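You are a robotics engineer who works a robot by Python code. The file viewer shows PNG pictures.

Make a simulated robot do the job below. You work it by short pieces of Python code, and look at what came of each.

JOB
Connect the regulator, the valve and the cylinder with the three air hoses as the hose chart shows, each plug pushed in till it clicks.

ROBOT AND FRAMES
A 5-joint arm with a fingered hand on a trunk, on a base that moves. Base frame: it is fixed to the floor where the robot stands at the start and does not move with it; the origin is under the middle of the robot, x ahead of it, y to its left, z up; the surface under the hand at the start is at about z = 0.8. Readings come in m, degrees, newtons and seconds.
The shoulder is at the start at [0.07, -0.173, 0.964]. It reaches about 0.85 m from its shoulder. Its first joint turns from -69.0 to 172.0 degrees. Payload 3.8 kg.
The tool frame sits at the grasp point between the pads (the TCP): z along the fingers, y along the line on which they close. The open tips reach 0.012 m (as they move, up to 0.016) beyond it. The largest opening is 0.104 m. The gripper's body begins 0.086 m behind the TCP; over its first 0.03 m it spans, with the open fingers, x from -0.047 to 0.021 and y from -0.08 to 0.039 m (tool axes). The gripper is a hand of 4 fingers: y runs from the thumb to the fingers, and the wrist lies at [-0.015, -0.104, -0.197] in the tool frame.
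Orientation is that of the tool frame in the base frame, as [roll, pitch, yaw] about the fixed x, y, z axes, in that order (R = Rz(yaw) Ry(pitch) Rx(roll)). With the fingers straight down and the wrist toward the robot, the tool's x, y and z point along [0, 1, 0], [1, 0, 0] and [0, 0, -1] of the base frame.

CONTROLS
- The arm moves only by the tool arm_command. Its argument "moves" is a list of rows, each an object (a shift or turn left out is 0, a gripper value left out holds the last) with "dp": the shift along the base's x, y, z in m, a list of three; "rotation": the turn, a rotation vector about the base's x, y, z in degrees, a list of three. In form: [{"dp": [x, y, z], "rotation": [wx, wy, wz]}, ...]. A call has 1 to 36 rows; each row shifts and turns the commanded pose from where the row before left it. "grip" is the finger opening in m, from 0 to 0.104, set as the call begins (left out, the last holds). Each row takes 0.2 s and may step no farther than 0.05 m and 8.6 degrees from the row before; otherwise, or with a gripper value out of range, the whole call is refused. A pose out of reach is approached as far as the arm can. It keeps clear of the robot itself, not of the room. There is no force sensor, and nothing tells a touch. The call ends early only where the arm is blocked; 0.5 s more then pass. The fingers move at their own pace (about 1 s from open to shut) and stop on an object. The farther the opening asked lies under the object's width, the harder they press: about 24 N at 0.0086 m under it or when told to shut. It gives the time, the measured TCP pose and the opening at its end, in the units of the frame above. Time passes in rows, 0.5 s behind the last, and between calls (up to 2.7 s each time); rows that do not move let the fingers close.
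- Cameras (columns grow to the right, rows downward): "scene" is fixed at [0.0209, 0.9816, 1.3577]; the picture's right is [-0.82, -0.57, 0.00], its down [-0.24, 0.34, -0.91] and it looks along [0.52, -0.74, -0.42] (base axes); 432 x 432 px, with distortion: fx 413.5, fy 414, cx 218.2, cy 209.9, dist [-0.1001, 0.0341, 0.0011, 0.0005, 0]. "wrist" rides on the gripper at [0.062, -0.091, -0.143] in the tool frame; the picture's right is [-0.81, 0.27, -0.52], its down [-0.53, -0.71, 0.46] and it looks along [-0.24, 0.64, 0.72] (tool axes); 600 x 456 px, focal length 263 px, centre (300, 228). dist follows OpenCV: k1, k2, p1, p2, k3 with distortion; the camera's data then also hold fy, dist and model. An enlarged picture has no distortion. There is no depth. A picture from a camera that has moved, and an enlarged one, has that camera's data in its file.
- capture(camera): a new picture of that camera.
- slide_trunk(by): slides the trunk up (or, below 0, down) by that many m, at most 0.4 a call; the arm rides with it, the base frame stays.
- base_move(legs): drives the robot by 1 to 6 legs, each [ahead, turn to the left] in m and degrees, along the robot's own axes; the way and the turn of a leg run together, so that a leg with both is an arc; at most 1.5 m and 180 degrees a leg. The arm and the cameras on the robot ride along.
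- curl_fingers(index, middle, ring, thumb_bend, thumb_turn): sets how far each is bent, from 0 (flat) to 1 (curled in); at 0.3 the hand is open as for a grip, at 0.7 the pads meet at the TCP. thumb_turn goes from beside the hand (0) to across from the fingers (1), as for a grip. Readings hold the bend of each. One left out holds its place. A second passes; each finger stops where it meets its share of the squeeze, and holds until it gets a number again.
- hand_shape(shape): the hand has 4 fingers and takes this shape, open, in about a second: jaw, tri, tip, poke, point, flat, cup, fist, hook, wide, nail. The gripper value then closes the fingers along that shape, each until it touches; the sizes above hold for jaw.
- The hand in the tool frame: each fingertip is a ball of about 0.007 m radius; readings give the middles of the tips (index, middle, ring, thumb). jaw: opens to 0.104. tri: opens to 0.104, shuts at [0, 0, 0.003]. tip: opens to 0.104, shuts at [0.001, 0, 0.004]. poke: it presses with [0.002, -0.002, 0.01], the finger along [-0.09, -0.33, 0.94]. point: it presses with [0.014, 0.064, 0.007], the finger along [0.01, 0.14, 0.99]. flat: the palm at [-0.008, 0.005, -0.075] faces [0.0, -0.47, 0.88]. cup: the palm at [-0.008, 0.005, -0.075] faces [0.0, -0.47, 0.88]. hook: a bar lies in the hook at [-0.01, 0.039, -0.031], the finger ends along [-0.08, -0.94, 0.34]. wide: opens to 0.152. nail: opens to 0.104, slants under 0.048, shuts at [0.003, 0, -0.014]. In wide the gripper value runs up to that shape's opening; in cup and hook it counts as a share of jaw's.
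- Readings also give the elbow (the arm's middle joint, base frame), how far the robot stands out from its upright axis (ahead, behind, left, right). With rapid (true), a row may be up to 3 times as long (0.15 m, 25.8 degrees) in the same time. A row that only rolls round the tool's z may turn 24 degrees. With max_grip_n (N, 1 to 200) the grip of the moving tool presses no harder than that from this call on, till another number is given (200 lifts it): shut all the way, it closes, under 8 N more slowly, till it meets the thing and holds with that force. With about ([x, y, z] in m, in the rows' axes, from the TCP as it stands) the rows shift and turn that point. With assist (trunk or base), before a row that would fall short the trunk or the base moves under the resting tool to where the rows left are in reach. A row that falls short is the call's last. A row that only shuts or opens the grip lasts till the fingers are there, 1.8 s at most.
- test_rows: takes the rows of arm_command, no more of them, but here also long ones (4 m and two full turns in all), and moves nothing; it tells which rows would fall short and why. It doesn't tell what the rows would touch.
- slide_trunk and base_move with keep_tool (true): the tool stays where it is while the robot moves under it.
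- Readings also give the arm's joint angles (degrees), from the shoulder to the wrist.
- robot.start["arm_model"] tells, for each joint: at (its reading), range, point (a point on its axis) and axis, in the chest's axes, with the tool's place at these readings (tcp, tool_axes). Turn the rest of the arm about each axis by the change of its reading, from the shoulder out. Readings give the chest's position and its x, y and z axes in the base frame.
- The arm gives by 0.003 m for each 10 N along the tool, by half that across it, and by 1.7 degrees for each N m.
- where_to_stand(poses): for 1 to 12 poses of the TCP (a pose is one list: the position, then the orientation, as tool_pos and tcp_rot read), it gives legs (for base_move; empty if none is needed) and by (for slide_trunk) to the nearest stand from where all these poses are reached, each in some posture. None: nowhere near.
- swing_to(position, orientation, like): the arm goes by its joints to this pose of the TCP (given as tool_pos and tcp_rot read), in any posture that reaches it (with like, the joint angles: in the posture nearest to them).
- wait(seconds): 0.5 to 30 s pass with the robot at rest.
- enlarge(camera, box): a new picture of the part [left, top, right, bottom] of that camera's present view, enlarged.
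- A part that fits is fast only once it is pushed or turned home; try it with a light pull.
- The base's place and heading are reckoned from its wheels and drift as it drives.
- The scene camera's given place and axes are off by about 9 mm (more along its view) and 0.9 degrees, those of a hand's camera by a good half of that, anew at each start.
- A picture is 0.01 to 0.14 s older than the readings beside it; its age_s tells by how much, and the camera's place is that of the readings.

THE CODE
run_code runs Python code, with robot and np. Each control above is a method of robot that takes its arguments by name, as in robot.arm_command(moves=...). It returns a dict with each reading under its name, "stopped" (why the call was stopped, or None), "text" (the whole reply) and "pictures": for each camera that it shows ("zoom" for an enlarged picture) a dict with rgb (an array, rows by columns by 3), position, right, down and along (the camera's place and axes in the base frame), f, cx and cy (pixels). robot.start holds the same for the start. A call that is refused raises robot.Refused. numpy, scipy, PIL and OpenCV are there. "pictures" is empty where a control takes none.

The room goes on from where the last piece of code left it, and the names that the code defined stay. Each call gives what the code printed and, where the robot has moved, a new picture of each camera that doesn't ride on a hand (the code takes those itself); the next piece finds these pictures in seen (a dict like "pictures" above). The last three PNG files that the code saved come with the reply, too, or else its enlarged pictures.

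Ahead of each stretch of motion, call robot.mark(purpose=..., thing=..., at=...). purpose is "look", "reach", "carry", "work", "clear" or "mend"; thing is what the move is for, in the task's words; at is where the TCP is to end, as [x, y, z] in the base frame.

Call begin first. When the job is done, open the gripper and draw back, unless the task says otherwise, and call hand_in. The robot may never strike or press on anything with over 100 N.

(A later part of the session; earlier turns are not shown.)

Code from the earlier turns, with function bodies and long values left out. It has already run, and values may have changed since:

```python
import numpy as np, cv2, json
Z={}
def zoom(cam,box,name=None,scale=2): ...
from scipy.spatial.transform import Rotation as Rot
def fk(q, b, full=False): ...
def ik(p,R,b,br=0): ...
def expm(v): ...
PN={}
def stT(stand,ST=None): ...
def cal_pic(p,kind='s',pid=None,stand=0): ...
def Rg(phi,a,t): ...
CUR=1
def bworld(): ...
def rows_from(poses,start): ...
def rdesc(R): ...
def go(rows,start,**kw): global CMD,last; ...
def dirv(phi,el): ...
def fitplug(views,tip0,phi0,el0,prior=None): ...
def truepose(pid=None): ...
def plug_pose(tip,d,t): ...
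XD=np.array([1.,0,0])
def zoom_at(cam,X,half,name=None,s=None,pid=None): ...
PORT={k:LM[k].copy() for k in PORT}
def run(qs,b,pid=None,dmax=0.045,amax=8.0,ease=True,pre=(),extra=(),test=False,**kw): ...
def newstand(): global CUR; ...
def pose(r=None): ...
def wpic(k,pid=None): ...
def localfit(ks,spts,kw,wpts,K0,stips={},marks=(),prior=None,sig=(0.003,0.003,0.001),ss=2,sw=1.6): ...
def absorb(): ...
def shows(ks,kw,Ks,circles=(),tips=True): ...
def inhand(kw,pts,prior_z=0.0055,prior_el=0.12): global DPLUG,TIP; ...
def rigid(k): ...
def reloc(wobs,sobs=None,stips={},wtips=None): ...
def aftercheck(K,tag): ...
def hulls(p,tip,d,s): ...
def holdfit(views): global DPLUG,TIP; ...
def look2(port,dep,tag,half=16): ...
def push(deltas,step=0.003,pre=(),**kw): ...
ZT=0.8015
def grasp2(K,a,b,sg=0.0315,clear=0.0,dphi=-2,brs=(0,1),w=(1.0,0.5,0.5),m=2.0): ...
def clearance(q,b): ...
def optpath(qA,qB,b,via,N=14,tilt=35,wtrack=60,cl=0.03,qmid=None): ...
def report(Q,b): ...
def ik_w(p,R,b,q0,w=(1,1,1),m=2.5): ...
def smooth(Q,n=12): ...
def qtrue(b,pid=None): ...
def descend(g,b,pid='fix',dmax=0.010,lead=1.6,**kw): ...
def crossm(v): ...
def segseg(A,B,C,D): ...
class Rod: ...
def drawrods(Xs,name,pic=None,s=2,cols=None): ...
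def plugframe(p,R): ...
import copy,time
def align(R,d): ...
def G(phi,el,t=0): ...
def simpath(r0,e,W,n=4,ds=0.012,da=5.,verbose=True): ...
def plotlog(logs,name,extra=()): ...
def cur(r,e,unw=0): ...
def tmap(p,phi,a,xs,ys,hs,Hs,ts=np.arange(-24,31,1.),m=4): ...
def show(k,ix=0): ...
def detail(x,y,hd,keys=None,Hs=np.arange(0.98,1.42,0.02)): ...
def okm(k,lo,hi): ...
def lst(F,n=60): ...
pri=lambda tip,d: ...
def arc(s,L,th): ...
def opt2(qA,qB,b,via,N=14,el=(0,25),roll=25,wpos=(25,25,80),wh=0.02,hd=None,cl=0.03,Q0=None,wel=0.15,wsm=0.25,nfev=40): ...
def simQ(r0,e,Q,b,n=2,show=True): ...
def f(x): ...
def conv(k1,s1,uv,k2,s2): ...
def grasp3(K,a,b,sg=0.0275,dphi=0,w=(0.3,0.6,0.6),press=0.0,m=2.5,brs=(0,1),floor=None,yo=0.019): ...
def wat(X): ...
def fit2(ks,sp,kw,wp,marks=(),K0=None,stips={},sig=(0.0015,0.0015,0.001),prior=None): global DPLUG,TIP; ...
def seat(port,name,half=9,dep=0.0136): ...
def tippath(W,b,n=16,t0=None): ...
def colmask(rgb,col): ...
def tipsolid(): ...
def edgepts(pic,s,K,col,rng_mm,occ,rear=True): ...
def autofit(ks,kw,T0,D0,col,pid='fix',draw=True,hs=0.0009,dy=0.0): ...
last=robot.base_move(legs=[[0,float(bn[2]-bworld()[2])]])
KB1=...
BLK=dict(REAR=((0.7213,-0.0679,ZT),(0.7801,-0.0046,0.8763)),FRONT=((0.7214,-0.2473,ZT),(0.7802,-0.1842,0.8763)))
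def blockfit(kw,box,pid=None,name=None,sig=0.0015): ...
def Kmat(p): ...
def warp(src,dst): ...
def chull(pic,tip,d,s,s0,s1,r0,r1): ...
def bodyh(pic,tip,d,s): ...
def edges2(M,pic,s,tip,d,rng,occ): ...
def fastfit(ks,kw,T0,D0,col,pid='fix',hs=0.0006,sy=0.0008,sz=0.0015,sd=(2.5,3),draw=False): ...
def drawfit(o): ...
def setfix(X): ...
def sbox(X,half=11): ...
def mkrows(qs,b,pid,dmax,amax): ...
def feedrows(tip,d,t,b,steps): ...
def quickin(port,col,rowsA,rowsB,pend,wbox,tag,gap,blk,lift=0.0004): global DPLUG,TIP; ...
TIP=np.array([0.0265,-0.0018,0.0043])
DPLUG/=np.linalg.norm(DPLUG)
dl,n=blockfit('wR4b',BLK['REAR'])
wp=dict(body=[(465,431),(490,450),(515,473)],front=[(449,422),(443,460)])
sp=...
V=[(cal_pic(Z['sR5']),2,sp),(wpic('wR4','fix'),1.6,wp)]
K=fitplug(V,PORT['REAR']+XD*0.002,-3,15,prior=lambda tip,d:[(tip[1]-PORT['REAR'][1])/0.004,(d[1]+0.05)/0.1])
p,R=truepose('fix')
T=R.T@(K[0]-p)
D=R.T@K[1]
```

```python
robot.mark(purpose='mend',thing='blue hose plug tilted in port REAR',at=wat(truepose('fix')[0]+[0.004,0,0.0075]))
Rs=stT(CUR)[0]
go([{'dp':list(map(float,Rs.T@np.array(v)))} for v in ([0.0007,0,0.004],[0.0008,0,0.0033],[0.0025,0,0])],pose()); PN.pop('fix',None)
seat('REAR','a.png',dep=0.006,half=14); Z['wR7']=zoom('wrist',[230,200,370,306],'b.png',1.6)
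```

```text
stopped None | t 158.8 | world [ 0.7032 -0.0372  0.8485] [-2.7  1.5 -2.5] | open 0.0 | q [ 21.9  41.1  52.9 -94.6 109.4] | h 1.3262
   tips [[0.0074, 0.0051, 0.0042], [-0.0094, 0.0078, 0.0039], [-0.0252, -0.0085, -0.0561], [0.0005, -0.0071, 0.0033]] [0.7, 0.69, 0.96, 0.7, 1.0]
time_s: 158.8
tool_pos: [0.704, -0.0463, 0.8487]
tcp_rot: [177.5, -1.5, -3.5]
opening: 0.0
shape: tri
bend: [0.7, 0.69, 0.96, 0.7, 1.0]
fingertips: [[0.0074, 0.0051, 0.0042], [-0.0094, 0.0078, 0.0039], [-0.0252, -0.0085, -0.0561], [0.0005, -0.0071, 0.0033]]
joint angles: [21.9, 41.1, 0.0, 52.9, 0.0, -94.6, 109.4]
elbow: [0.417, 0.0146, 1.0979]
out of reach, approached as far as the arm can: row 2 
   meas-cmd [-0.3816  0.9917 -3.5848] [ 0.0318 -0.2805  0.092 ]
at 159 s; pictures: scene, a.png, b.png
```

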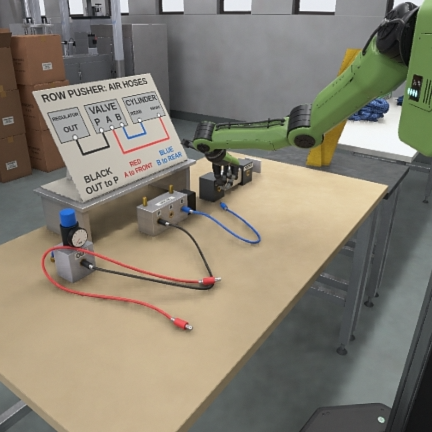

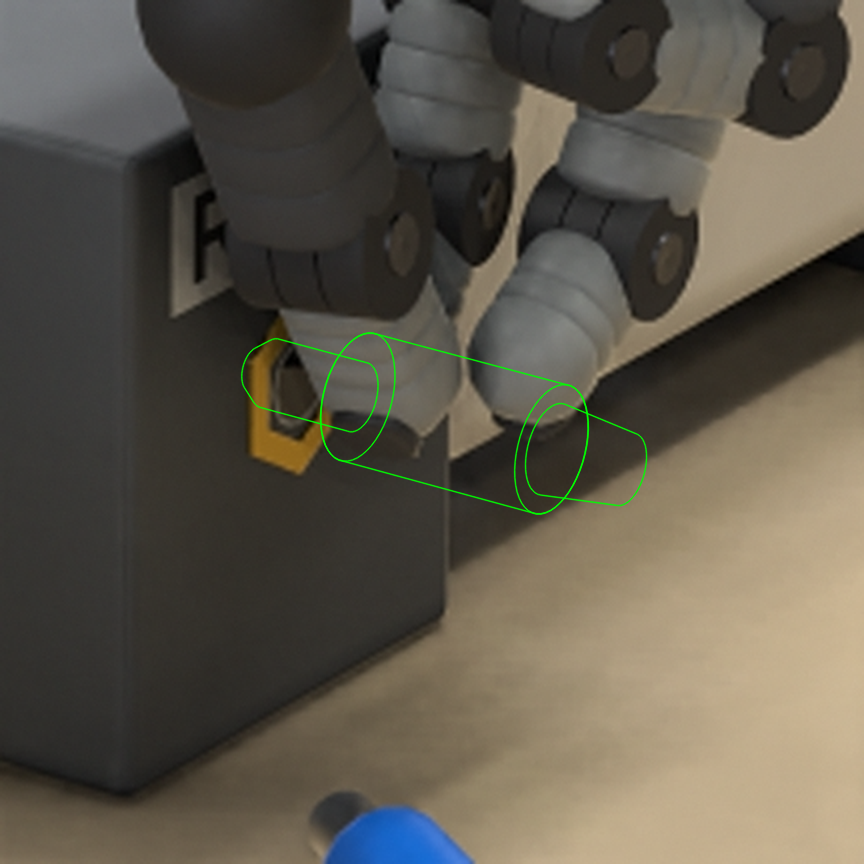

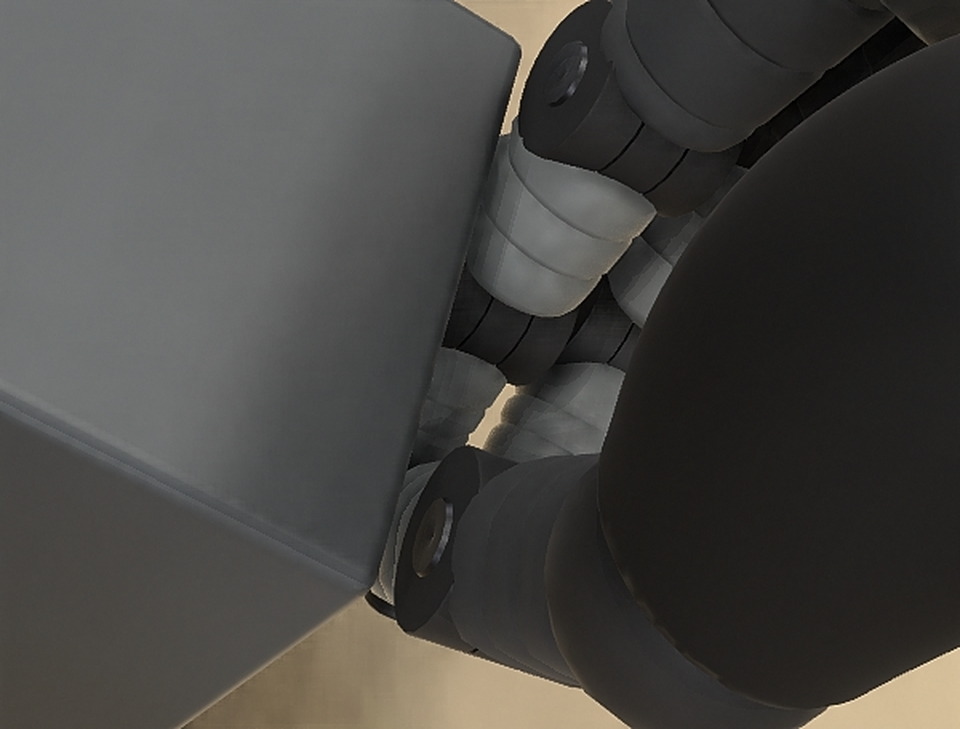

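```python
X=np.array([0.675,0.025,0.809])
Z['sb3']=zoom_at('scene',X,11); Z['wb3']=zoom_at('wrist',X,55); Z['wb3b']=zoom('wrist',[100,90,400,318]); PN.pop('fix',None)
dl,n=blockfit('wb3b',BLK['REAR']); setfix(truepose()[0]+dl)
shows('sb3','wb3',[KB1],tips=False); print(last['text'])
```

```text
block: n 57 hand fix mm [0.11 1.   0.09 0.3 ] rms px 1.6 sd [0.14 0.54 0.94 0.18]
time_s: 158.8
tool_pos: [0.704, -0.0463, 0.8487]
tcp_rot: [177.5, -1.5, -3.5]
opening: 0.0
shape: tri
bend: [0.7, 0.69, 0.96, 0.7, 1.0]
fingertips: [[0.0074, 0.0051, 0.0042], [-0.0094, 0.0078, 0.0039], [-0.0252, -0.0085, -0.0561], [0.0005, -0.0071, 0.0033]]
joint angles: [21.9, 41.1, 0.0, 52.9, 0.0, -94.6, 109.4]
elbow: [0.417, 0.0146, 1.0979]
out of reach, approached as far as the arm can: row 2 (row 2: the arm can't take that pose from this posture; short by 0.005 m and 1.0 degrees)
joints allow a turn about the tool's z of: [0.0, 0.0]
trunk travel left (down, up): [-0.778, 0.162]
robot x, y, heading: [0.0234, 0.2046, 38.1]
stands out: [0.52, 0.272, 0.309, 0.657]
chest position: [0.0227, 0.2043, 1.3262]
chest axes: [[0.7865, 0.6175, -0.0001], [-0.6175, 0.7865, 0.0003], [0.0002, -0.0002, 1.0]]
at 159 s; pictures: a.png, b.png
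```

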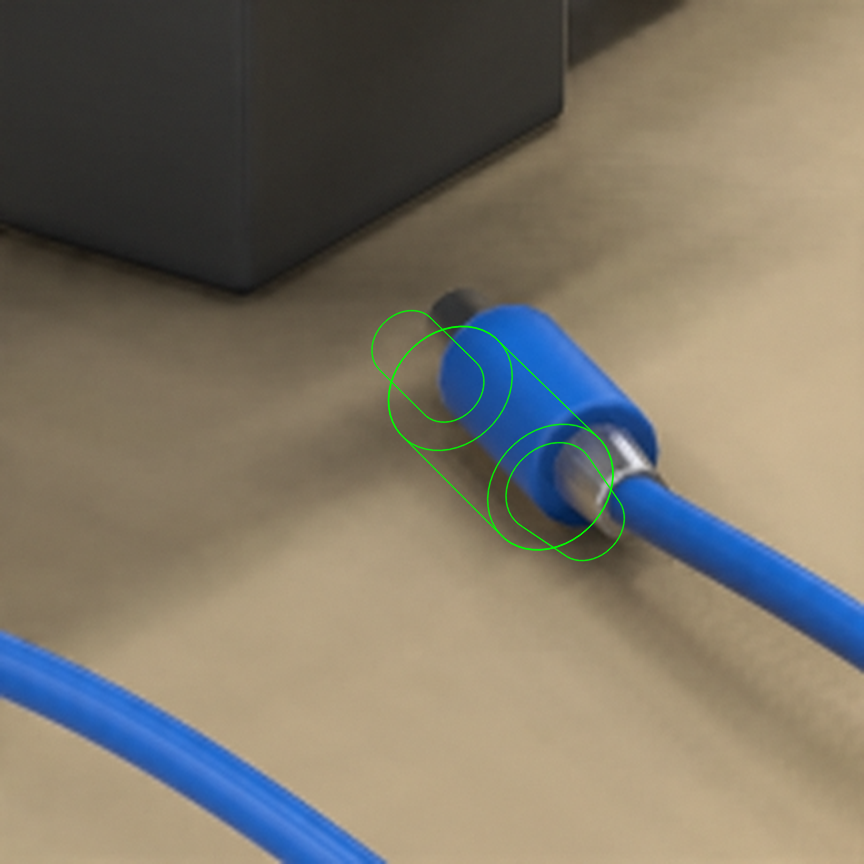

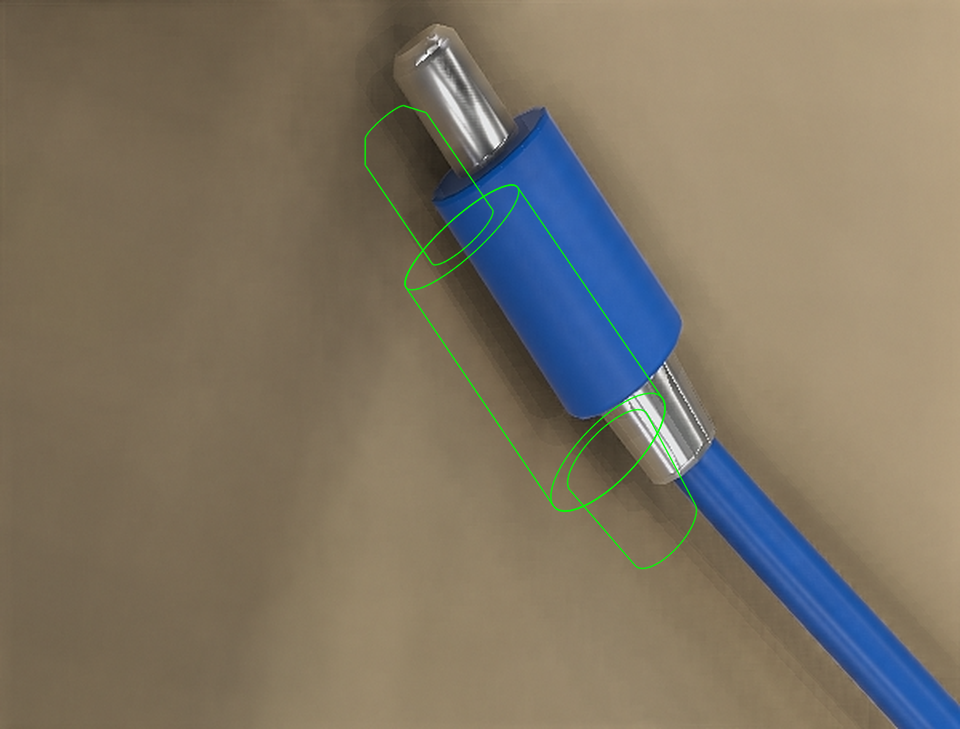

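```python
sp2=dict(body=[(570,339),(620,387),(480,445),(530,497)],front=[(440,380),(462,328),(512,305)],rear=[(658,450),(575,526),(640,410)],nip=[(430,315),(455,289)],fer=[(612,536),(666,486)])
wp2=dict(body=[(580,162),(620,225),(660,287),(470,258),(510,322),(550,385)],front=[(433,200),(542,107),(450,172),(515,118)],rear=[(682,325),(585,419),(635,390)],nip=[(395,65),(415,37),(442,25),(480,75),(430,130)],fer=[(695,393),(715,430),(630,450),(660,484)])
K=fitplug([(cal_pic(Z['sb3']),2,sp2),(wpic('wb3','fix'),1.6,wp2)],KB1[0]+[0,-0.011,0],-32,1,prior=lambda tip,d:[(tip[2]-d[2]*0.0393-ZT-0.0073)/0.0003]); KB1=K
PN['fix'][2]=-0.0003; absorb(); b=bworld()
g=grasp3(KB1,1.5,b,sg=0.0297,press=0.0002); print(b,g[0],g[2:],g[1].T@(KB1[0]-g[0]),g[1].T@KB1[1])
qA=qtrue(b,'fix'); p,R=truepose('fix')
q1=ik_w(p+[-0.012,0.004,-0.001],Rg(-7,3,-3),b,qA); q2=ik_w(g[0]+[0.004,-0.008,0.028],Rg(-26,5,-1),b,q1); q3=ik_w(g[0]+[0,0,0.014],Rg(g[3][0],3,0),b,q2)
Q=smooth([qA,q1,q2,q3,g[2]],6); report(Q[::2],b)
robot.mark(purpose='mend',thing='blue hose plug that slipped',at=wat(g[0]))
run(Q,b,'fix',dmax=0.013,amax=5,grip=0.027,max_grip_n=200); PN.pop('fix',None)
Z['wg5b']=zoom('wrist',[20,30,380,304]); dl,n=blockfit('wg5b',BLK['REAR']); setfix(truepose()[0]+dl)
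Z['sg5']=zoom_at('scene',KB1[0]-KB1[1]*0.025,12); Z['wg5']=zoom_at('wrist',KB1[0]-KB1[1]*0.025,45); shows('sg5','wg5',[KB1])
p,R=truepose('fix'); print(p,R.T@(KB1[0]-p),R.T@KB1[1])
```

```text
tip [ 0.6906 -0.0002  0.8094] phi,el [-33.2182   0.844 ] sd [0.12 0.17 0.26 0.36 0.53] rms mm 0.19
[ 0.018   0.205  38.8855  1.3262] [0.6657 0.0162 0.8126] (array([ 35.6248,  33.7144,  30.6362, -98.7658, 134.7198]), array([-33.2,   1.5,  -0.6]), np.float64(0.0)) [ 0.0297 -0.      0.0039] [ 0.9999 -0.0002  0.0112]
[ 22.  41.  52. -94. 109.] [ 0.703 -0.036  0.848] [-3.  2. -2.] elbow [0.42 0.02 1.1 ] clear -0.001
[ 21.  41.  55. -96. 113.] [ 0.696 -0.034  0.848] [-5.  3. -3.] elbow [0.41 0.02 1.1 ] clear 0.009
[ 20.  40.  55. -99. 116.] [ 0.688 -0.031  0.846] [-8.  3. -3.] elbow [0.41 0.02 1.09] clear 0.019
[  21.   39.   55. -101.  121.] [ 0.681 -0.025  0.844] [-13.   4.  -3.] elbow [0.41 0.03 1.09] clear 0.025
[  23.   38.   54. -103.  125.] [ 0.674 -0.014  0.842] [-18.   4.  -3.] elbow [0.41 0.04 1.09] clear 0.027
[  24.   37.   53. -105.  129.] [ 0.67  -0.003  0.841] [-22.   5.  -3.] elbow [0.41 0.05 1.09] clear 0.026
[  26.   36.   51. -106.  132.] [0.669 0.007 0.841] [-25.   5.  -2.] elbow [0.42 0.05 1.09] clear 0.026
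[  28.   35.   48. -106.  133.] [0.67  0.013 0.839] [-28.   5.  -1.] elbow [0.42 0.06 1.09] clear 0.024
[  30.   35.   44. -105.  135.] [0.669 0.015 0.834] [-30.   5.  -1.] elbow [0.43 0.07 1.1 ] clear 0.018
[  32.   34.   40. -104.  136.] [0.667 0.016 0.829] [-32.   4.  -2.] elbow [0.43 0.08 1.1 ] clear 0.012
[  34.   34.   36. -103.  136.] [0.665 0.016 0.823] [-33.   3.  -2.] elbow [0.44 0.08 1.11] clear 0.006
[  35.   34.   32. -100.  135.] [0.665 0.017 0.816] [-34.   2.  -1.] elbow [0.44 0.09 1.11] clear 0.0
9 rows: every row is in reach
stopped None | t 161.7 | world [0.6647 0.0156 0.8126] [-33.3   1.5  -0.7] | open 0.0262 | q [ 35.5  33.8  30.9 -99.  134.8] | h 1.3262
   tips [[0.0085, 0.0209, 0.0039], [-0.0091, 0.0206, 0.0039], [-0.0254, -0.0063, -0.0566], [-0.0003, -0.0203, 0.0027]] [0.59, 0.6, 0.95, 0.6, 1.0]
   meas-cmd [-1.053  -0.5609 -0.2544] [-0.1446  0.0279 -0.0868]
block: n 92 hand fix mm [ 0.93  0.76 -0.58  0.27] rms px 1.8 sd [0.12 0.53 0.67 0.17]
[0.6656 0.0163 0.8121] [0.0299 0.     0.0034] [ 0.9999 -0.0016  0.0122]
at 162 s; pictures: scene, a.png, b.png
```

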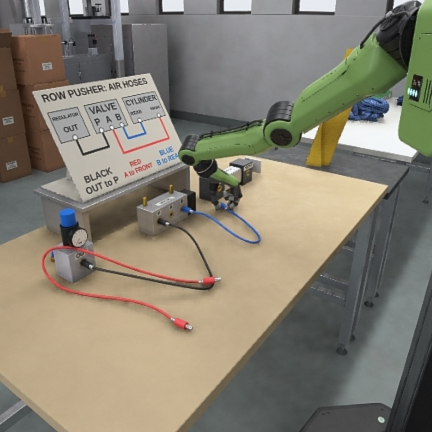

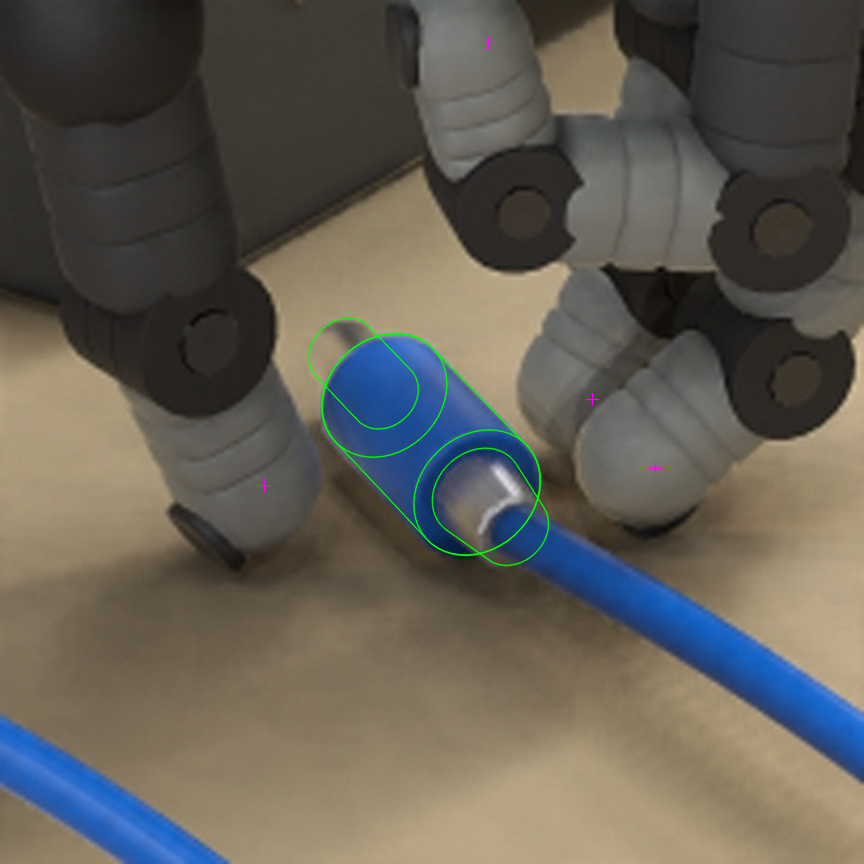

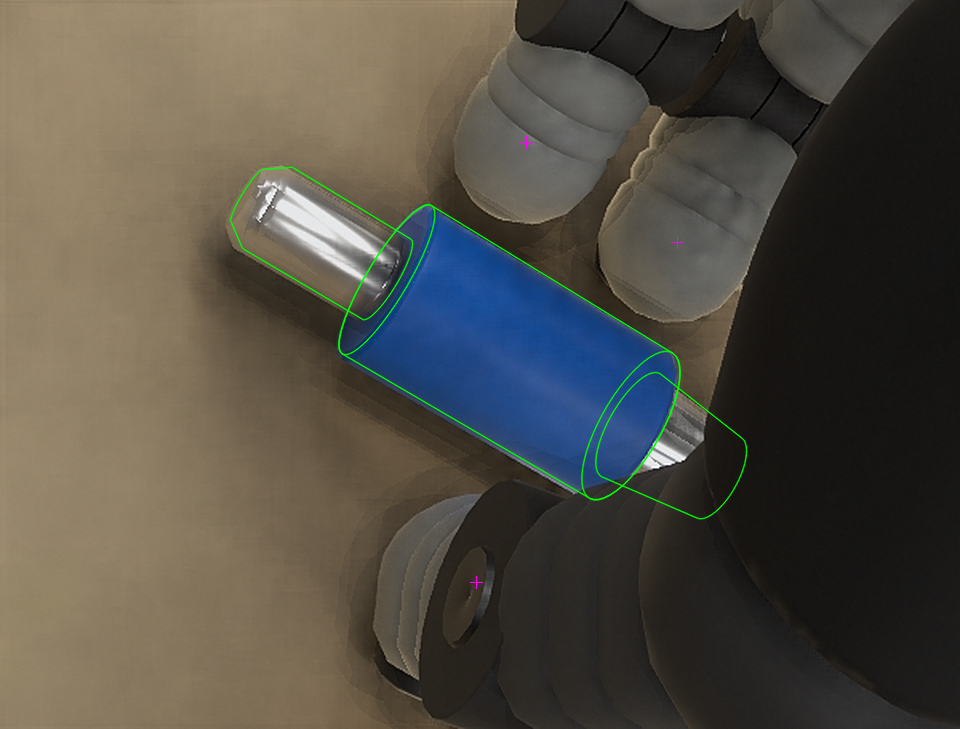

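```python
CH=truepose('fix')[0]; PN.pop('fix',None); v=KB1[1]*0.0005+[0,0,-0.0006]
go([{'dp':list(map(float,stT(CUR)[0].T@v))},{'dp':[0,0,0]},{'dp':[0,0,0]}],pose(),grip=0.0,max_grip_n=7); CH=CH+v
Z['sc5']=zoom_at('scene',KB1[0]-KB1[1]*0.025,12); Z['wc5']=zoom_at('wrist',KB1[0]-KB1[1]*0.025,45)
Z['wc5b']=zoom('wrist',[20,30,380,304]); dl,n=blockfit('wc5b',BLK['REAR']); X=truepose()[0]+dl; print(X,CH)
setfix(X); p,R=truepose('fix'); zt=(p[2]-ZT-0.0073); print('axis at tool z',zt)
o=fastfit('sc5','wc5',[0.029,-0.002,zt],[1,-0.03,0],'blue',sy=0.002,sz=0.0007); drawfit(o)
```

```text
stopped None | t 162.8 | world [0.6669 0.0157 0.813 ] [-33.3   1.6  -0.6] | open 0.0086 | q [ 35.7  33.8  30.6 -98.7 134.7] | h 1.3262
   tips [[0.0091, 0.0109, 0.0039], [-0.0084, 0.0108, 0.0042], [-0.0254, -0.0063, -0.0566], [0.0004, -0.0153, 0.0037]] [0.66, 0.67, 0.96, 0.65, 1.0]
   meas-cmd [1.8675 0.3916 0.9468] [ 0.0242 -0.099   0.021 ]
block: n 92 hand fix mm [-0.95  0.14 -0.37  0.21] rms px 1.9 sd [0.11 0.5  0.63 0.16]
[0.666  0.0159 0.8126] [0.666  0.0161 0.8115]
axis at tool z 0.003833329008893189
{'T': array([ 0.0289, -0.0033,  0.0052]), 'D': array([0.9991, 0.0108, 0.04  ]), 'c': array([-3.6,  4. ]), 'dl': array([0.0002, 0.    , 0.0002]), 'n': [45, 48], 'rms': 0.20344944713624574, 'pri': array([-0.1, -1.3,  0.3,  0.9,  0.8,  0.3,  0.1,  0.3])}
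at 163 s; pictures: scene, b.png, a.png
```

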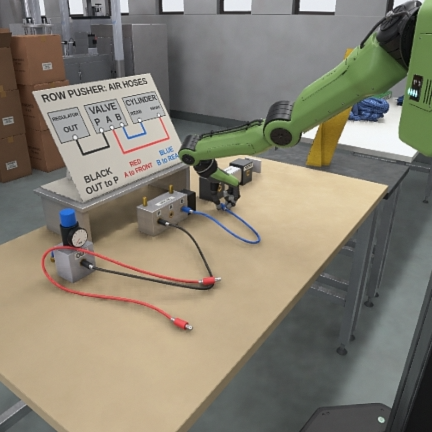

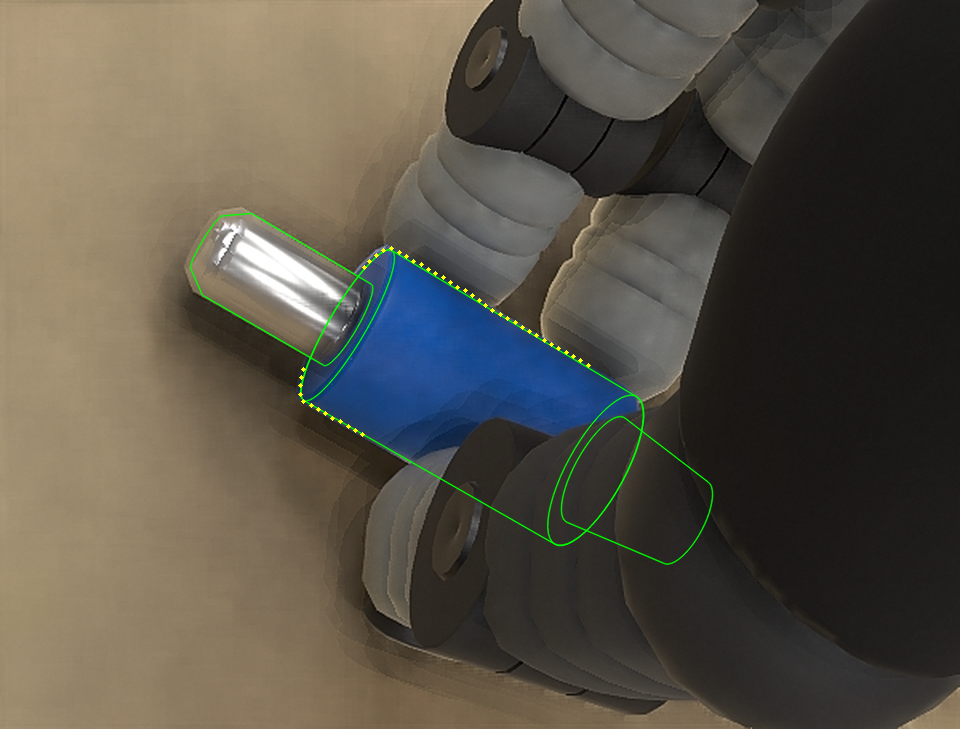

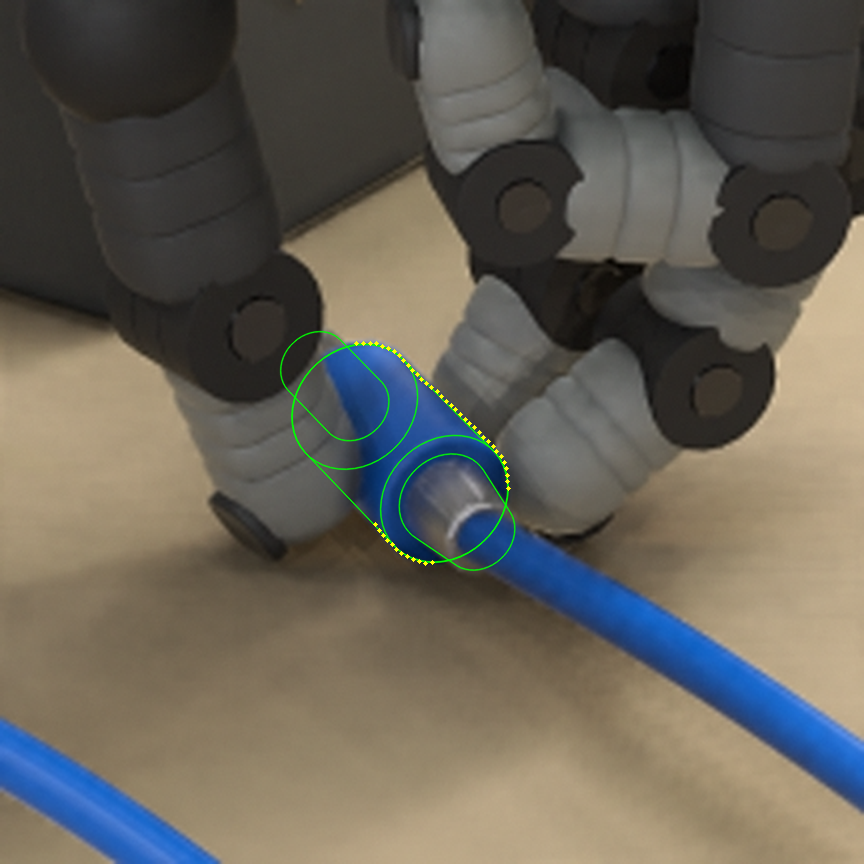

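```python
PN.pop('fix',None); v=np.array([0,0,0.0009])
go([{'dp':list(map(float,v))},{'dp':[0,0,0]}],pose()); CH=CH+v
Z['sc5']=zoom_at('scene',KB1[0]-KB1[1]*0.025,12); Z['wc5']=zoom_at('wrist',KB1[0]-KB1[1]*0.025,45)
Z['wc5b']=zoom('wrist',[20,30,380,304]); dl,n=blockfit('wc5b',BLK['REAR']); X=truepose()[0]+dl; print(X,CH)
setfix(X); p,R=truepose('fix'); zt=(p[2]-ZT-0.0073); print('axis at tool z',zt)
o=fastfit('sc5','wc5',[0.029,-0.002,zt],[1,0.0,0],'blue',sy=0.002,sz=0.0007); drawfit(o)
```

```text
stopped None | t 163.5 | world [0.6668 0.0159 0.8129] [-33.3   1.5  -0.6] | open 0.0096 | q [ 35.7  33.8  30.6 -98.8 134.7] | h 1.3262
   tips [[0.0081, 0.0112, 0.004], [-0.0091, 0.0102, 0.0046], [-0.0252, -0.0081, -0.0627], [-0.0003, -0.014, 0.0028]] [0.67, 0.67, 1.0, 0.65, 1.0]
   meas-cmd [-0.187   0.1604 -1.0227] [0.0563 0.1129 0.0115]
block: n 91 hand fix mm [-0.26  0.23 -0.75  0.24] rms px 1.8 sd [0.12 0.51 0.65 0.17]
[0.6665 0.0161 0.8121] [0.666  0.0161 0.8124]
axis at tool z 0.003333260516222265
{'T': array([ 0.0288, -0.0012,  0.0044]), 'D': array([0.998 , 0.055 , 0.0315]), 'c': array([-2.8,  3.5]), 'dl': array([0.0003, 0.0001, 0.0001]), 'n': [48, 41], 'rms': 0.24837009888220393, 'pri': array([-0.2, -0.4,  0.3,  1.3,  0.6,  0.5,  0.2,  0.1])}
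at 164 s; pictures: scene, b.png, a.png
```

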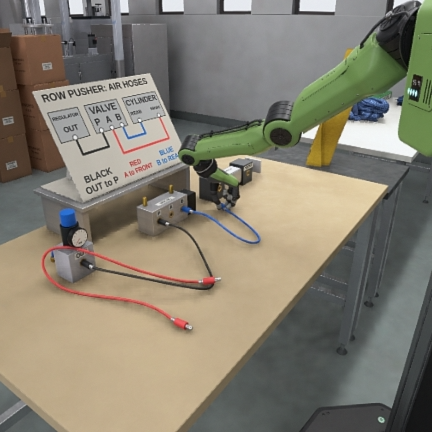

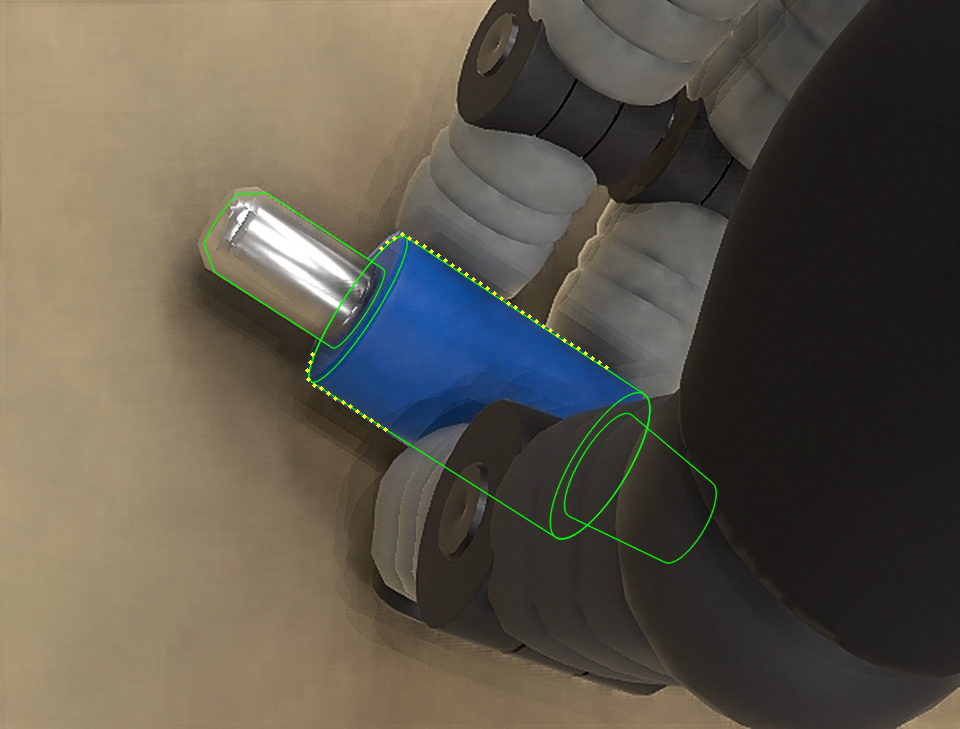

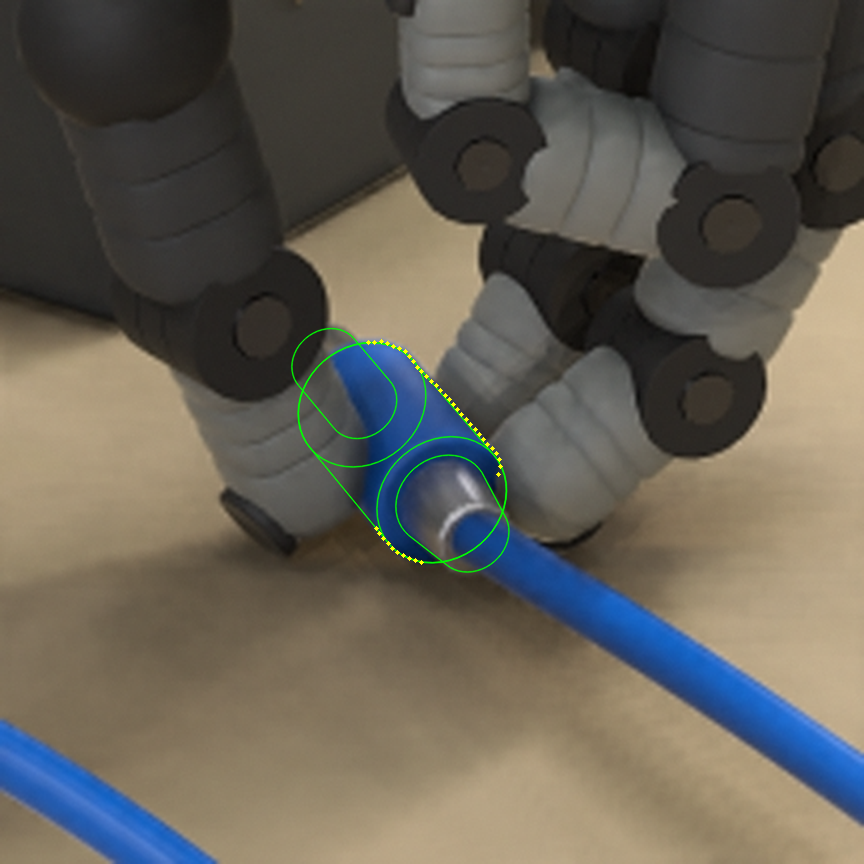

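```python
def fastt(tip,d,b,t):
    for _ in range(3):
        e0=ik(*plug_pose(tip,d,t),b)[1]; e1=ik(*plug_pose(tip,d,t+0.5),b)[1]; t=t-e0*0.5/(e1-e0)
    return t
def tiprows(targets,b,start):
    Rs,_=stT(CUR); t=rdesc(start[1])[2]; P=[start]
    for X,d in targets: t=fastt(X,d,b,t); P.append(plug_pose(X,d,t))
    P=[(Rs.T@a,Rs.T@B) for a,B in P]; return rows_from(P[1:],P[0])
def quickin(port,col,rowsA,pend,Rend,wbox,tag,blk,b,d=dirv(-0.5,0.5),lift=0.0005,deep=0.0135):
    global TIP,DPLUG
    box=sbox(pend-XD*0.003); O=PORT[port]+[0,0,lift]
    if rowsA: go(rowsA,pose())
    ta=last['time_s']
    if last['opening']<0.005: print('lost'); return None
    Z['w'+tag]=robot.enlarge(camera='wrist',box=wbox)['pictures']['zoom']; Z['s'+tag]=robot.enlarge(camera='scene',box=box)['pictures']['zoom']
    PN.pop('fix',None); setfix(0.5*(truepose()[0]+pend)); X=truepose('fix')[0]; o=None
    try:
        dl,n=blk('w'+tag)
        if n>25 and np.abs(dl).max()<0.004: setfix(X+dl)
        o=fastfit('s'+tag,'w'+tag,TIP,DPLUG,col)
    except Exception as e: print('fit failed',e)
    if o is not None and o['n'][0]<10: print('plug not seen'); drawfit(o); return o
    p,R=truepose('fix')
    if o is not None and o['rms']<1.0: TIP,DPLUG=o['T'],o['D']; p=p+o['dl']
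    R=expm(0.5*Rot.from_matrix(Rend@R.T).as_rotvec())@R; tip=p+R@TIP; d0=R@DPLUG; dm=d0+0.7*(d-d0); dm/=np.linalg.norm(dm)
    g0=min((tip-O)[0]+0.001,-0.003); up=np.array([0,0,1.])
    T=[(O+XD*g0,dm),(O+XD*0.0,dm),(O+XD*0.0035,dm)]+[(O+XD*(0.0035+(deep-0.0035)*f)+up*0.0005*min(1,2*f),dm) for f in (1/3,2/3,1)]
    rows=tiprows(T,b,(p,R))
    go(rows[:3],pose()); tb=last['time_s']
    go([{'dp':[0,0,0]}]+rows[3:],pose(),grip=0.0,max_grip_n=20)
    print('tip-port at the stop, mm',(tip-PORT[port])*1000,'heading,el',np.degrees([np.arctan2(d0[1],d0[0]),np.arcsin(d0[2])]),'stop lasted',round(tb-ta-1.1,2))
    if o is not None: drawfit(o)
    global CHP; CHP=plug_pose(*T[-1],fastt(*T[-1],b,rdesc(R)[2]))
    PN.pop('fix',None); return o
setfix([0.6663,0.0161,0.8123]); p,R=truepose('fix'); b=bworld()
TIP=np.array([0.029,-0.0002,0.0036]); DPLUG=np.array([1.,0.078,-0.008]); DPLUG/=np.linalg.norm(DPLUG)
tip=p+R@TIP; d=R@DPLUG; h0=np.degrees(np.arctan2(d[1],d[0])); gap=0.0055
W=[[*tip,h0,2],[0.693,-0.006,0.823,h0+4,3],[0.703,-0.025,0.838,-16,3],[*(PORT['REAR']-XD*gap),-2.5,1.5]]
Q=tippath(W,b,t0=0); report(Q[::3],b)
rowsA=mkrows(Q,b,'fix',0.022,8.2); pend,Rend=fk(Q[-1],b)
t0=time.time(); O=PORT['REAR']; rB=tiprows([(O+XD*x,dirv(-1,0.7)) for x in (-0.0045,0,0.0035,0.007,0.010,0.0135)],b,(pend,Rend)); print(time.time()-t0)
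print(len(rowsA),robot.test_rows(moves=rowsA+rB)['text'].split('\n')[0]); print(rB[0],rB[1])
```

```text
[ 36.  34.  30. -98. 135.] [0.667 0.016 0.812] [-33.   2.  -0.] elbow [0.44 0.09 1.12] clear -0.003
[  32.   35.   38. -102.  133.] [0.667 0.01  0.823] [-31.   2.  -1.] elbow [0.43 0.08 1.11] clear 0.006
[  28.   36.   45. -103.  129.] [0.669 0.001 0.831] [-25.   2.  -2.] elbow [0.42 0.06 1.1 ] clear 0.013
[  23.   38.   53. -103.  123.] [ 0.672 -0.012  0.838] [-17.   2.  -3.] elbow [0.41 0.04 1.09] clear 0.022
[  19.   39.   58. -100.  116.] [ 0.677 -0.025  0.842] [-8.  2. -4.] elbow [0.4  0.02 1.09] clear 0.026
[ 16.  41.  60. -96. 108.] [ 0.686 -0.037  0.844] [ 2.  1. -4.] elbow [0.4  0.01 1.09] clear 0.012
0.012672662734985352
6 every row is in reach
{'dp': [0.0008276396187973933, -0.0006602308881784175, 0.00024390317041622644], 'rotation': [-0.01864786519143555, 0.8063488282641862, 1.495597806050671]} {'dp': [0.0044987923628551085, -9.365330519245374e-05, -1.7308762549350654e-05], 'rotation': [0.4576036456292201, -0.014265099268971215, 0.005593677325578652]}
at 164 s; pictures: scene
```

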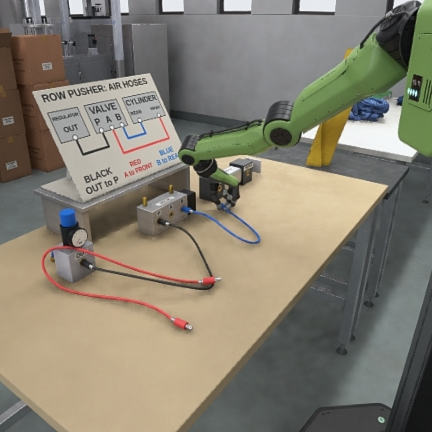

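```python
robot.mark(purpose='carry',thing='blue hose plug into cylinder port REAR',at=wat(pend+XD*0.019))
o=quickin('REAR','blue',rowsA,pend,Rend,[100,90,400,318],'R8',lambda k:blockfit(k,BLK['REAR'],'fix',sig=0.001),b,d=dirv(-1,0.5))
seat('REAR','c.png',dep=0.008)
```

```text
stopped None | t 165.2 | world [ 0.6863 -0.0371  0.8447] [ 1.9  0.6 -4.5] | open 0.0094 | q [ 16.1  41.2  60.4 -96.2 108.2] | h 1.3262
   tips [[0.0081, 0.0112, 0.004], [-0.0091, 0.0102, 0.0046], [-0.0255, -0.0052, -0.0654], [0.0013, -0.0149, 0.0033]] [0.67, 0.68, 1.0, 0.65, 1.0]
   meas-cmd [-0.4157  0.2227 -0.2101] [-0.0589  0.1407 -0.0643]
block: n 82 hand fix mm [ 1.17  0.47 -0.53  0.29] rms px 1.3 sd [0.09 0.49 0.72 0.15]
stopped None | t 166.9 | world [ 0.6952 -0.0392  0.8442] [ 4.7  0.2 -4. ] | open 0.0089 | q [ 16.9  41.5  58.8 -93.6 105.2] | h 1.326
   tips [[0.0081, 0.0112, 0.004], [-0.0091, 0.0102, 0.0046], [-0.025, -0.004, -0.0657], [-0.0016, -0.0146, 0.0034]] [0.67, 0.68, 1.0, 0.65, 1.0]
   meas-cmd [ 0.9029 -0.5757 -1.3189] [-0.1828 -0.1158  0.0595]
stopped None | t 168.0 | world [ 0.6994 -0.0402  0.8461] [ 4.4 -0.3 -3.2] | open 0.0064 | q [ 19.4  41.4  55.1 -92.2 103.8] | h 1.3255
   tips [[0.0087, 0.0094, 0.0042], [-0.0084, 0.0093, 0.0041], [-0.025, -0.004, -0.0657], [-0.0019, -0.0126, 0.0028]] [0.68, 0.68, 1.0, 0.66, 1.0]
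   meas-cmd [-5.806  -0.887   1.4903] [-0.2697  0.5528 -0.3621]
tip-port at the stop, mm [-4.3434  0.0905 -0.0334] heading,el [-4.9938  1.3122] stop lasted 0.6
{'T': array([0.0282, 0.0002, 0.0036]), 'D': array([ 0.9927,  0.1203, -0.0025]), 'c': array([-3.2,  3.7]), 'dl': array([0.0005, 0.0002, 0.0002]), 'n': [47, 31], 'rms': 0.4487055510148589, 'pri': array([-0.8, -0.9, -0.1,  1. ,  0.1,  0.8,  0.3,  0.3])}
at 168 s; pictures: scene, b.png, a.png, c.png
```

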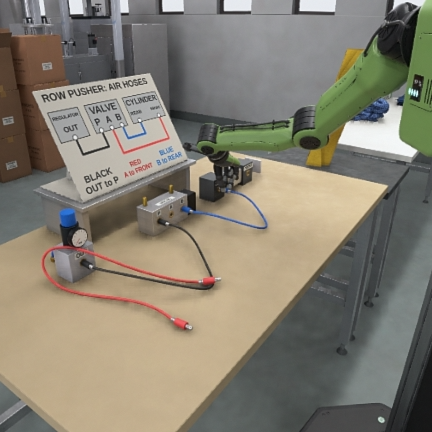

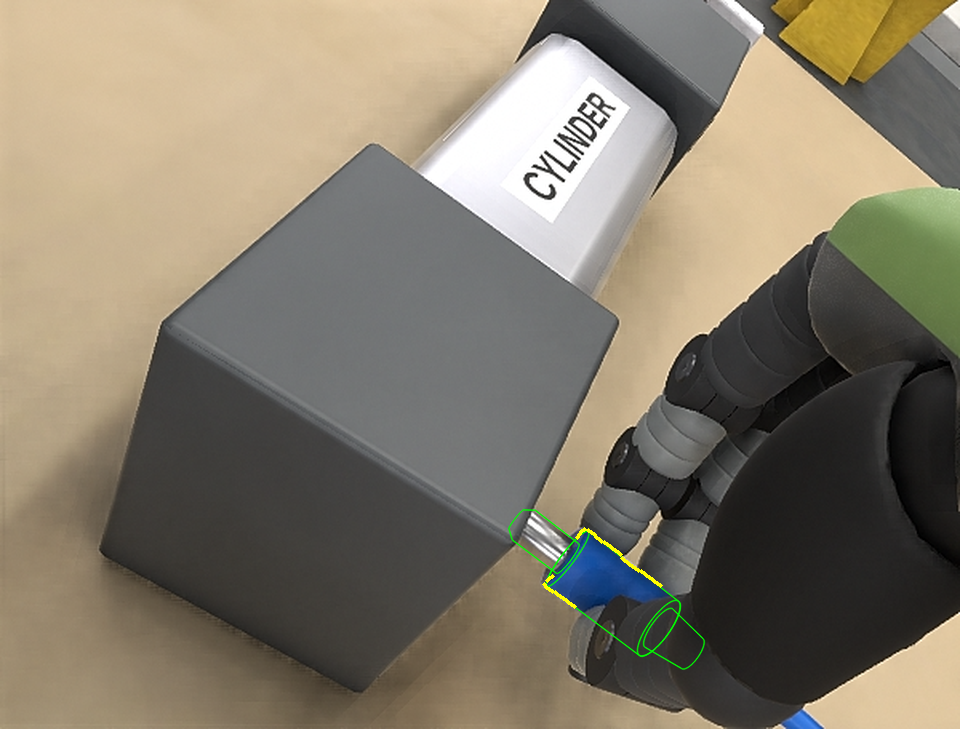

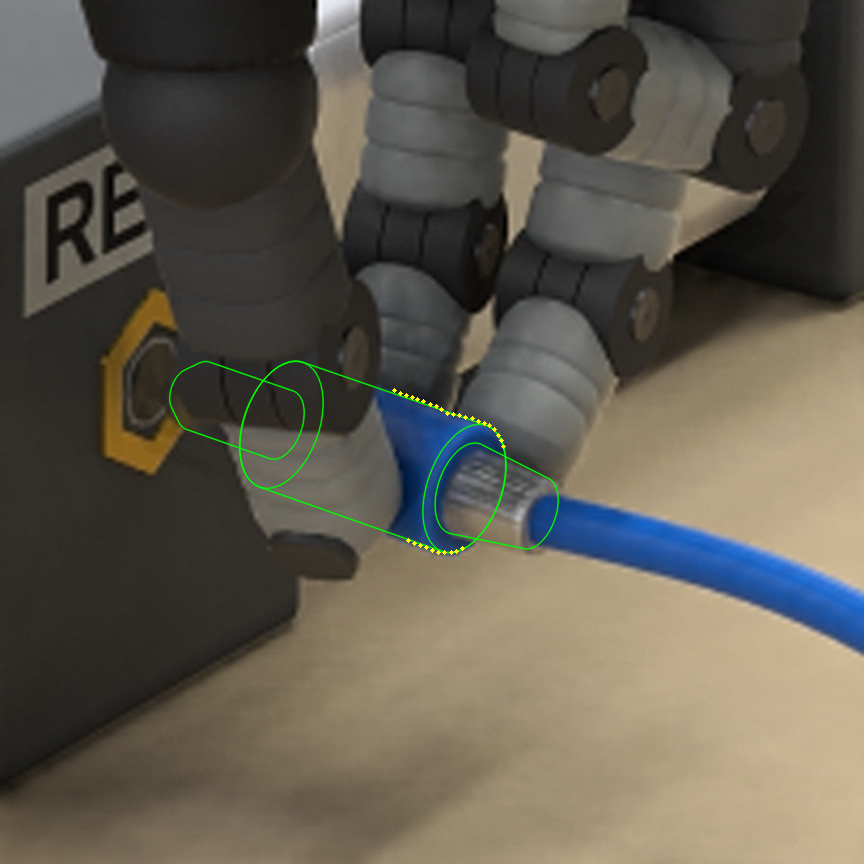

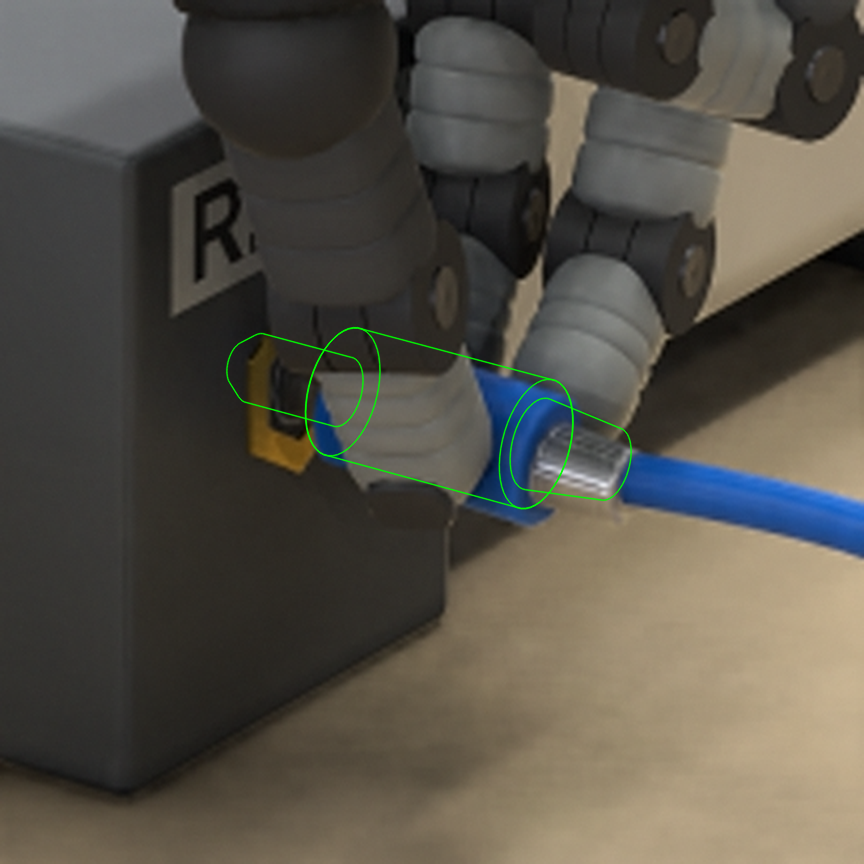

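```python
PN.pop('fix',None)
Z['wR9']=zoom('wrist',[100,90,400,318]); dl,n=blockfit('wR9',BLK['REAR']); setfix(truepose()[0]+dl); p,R=truepose('fix'); print('true',p,'commanded',CHP[0])
Z['sR9']=zoom_at('scene',PORT['REAR']-XD*0.018,9)
O=PORT['REAR']; K0=(O+XD*0.0073,dirv(-1,2)); o=fastfit('sR9','wR9',R.T@(K0[0]-p),R.T@K0[1],'blue',sy=0.001,sz=0.001,sd=(2,2)); drawfit(o); print((o['K'][0]-O)*1000,o['K'][1])
```

```text
block: n 65 hand fix mm [ 1.15  0.78 -0.92  0.28] rms px 1.6 sd [0.12 0.57 0.89 0.18]
true [ 0.7005 -0.0394  0.8452] commanded [ 0.7059 -0.038   0.8454]
{'T': array([ 0.0276, -0.0004,  0.0045]), 'D': array([ 0.996 ,  0.0865, -0.0244]), 'c': array([-2.8,  5.2]), 'dl': array([ 0.    ,  0.0001, -0.0002]), 'n': [32, 29], 'rms': 0.3759030685256981, 'pri': array([ 0.1,  1.3,  0.2, -0.2,  0.3,  0. ,  0.2, -0.4])}
[ 7.4544 -0.8949 -0.6492] [ 0.9997 -0.0089  0.0246]
at 168 s; pictures: b.png, a.png
```

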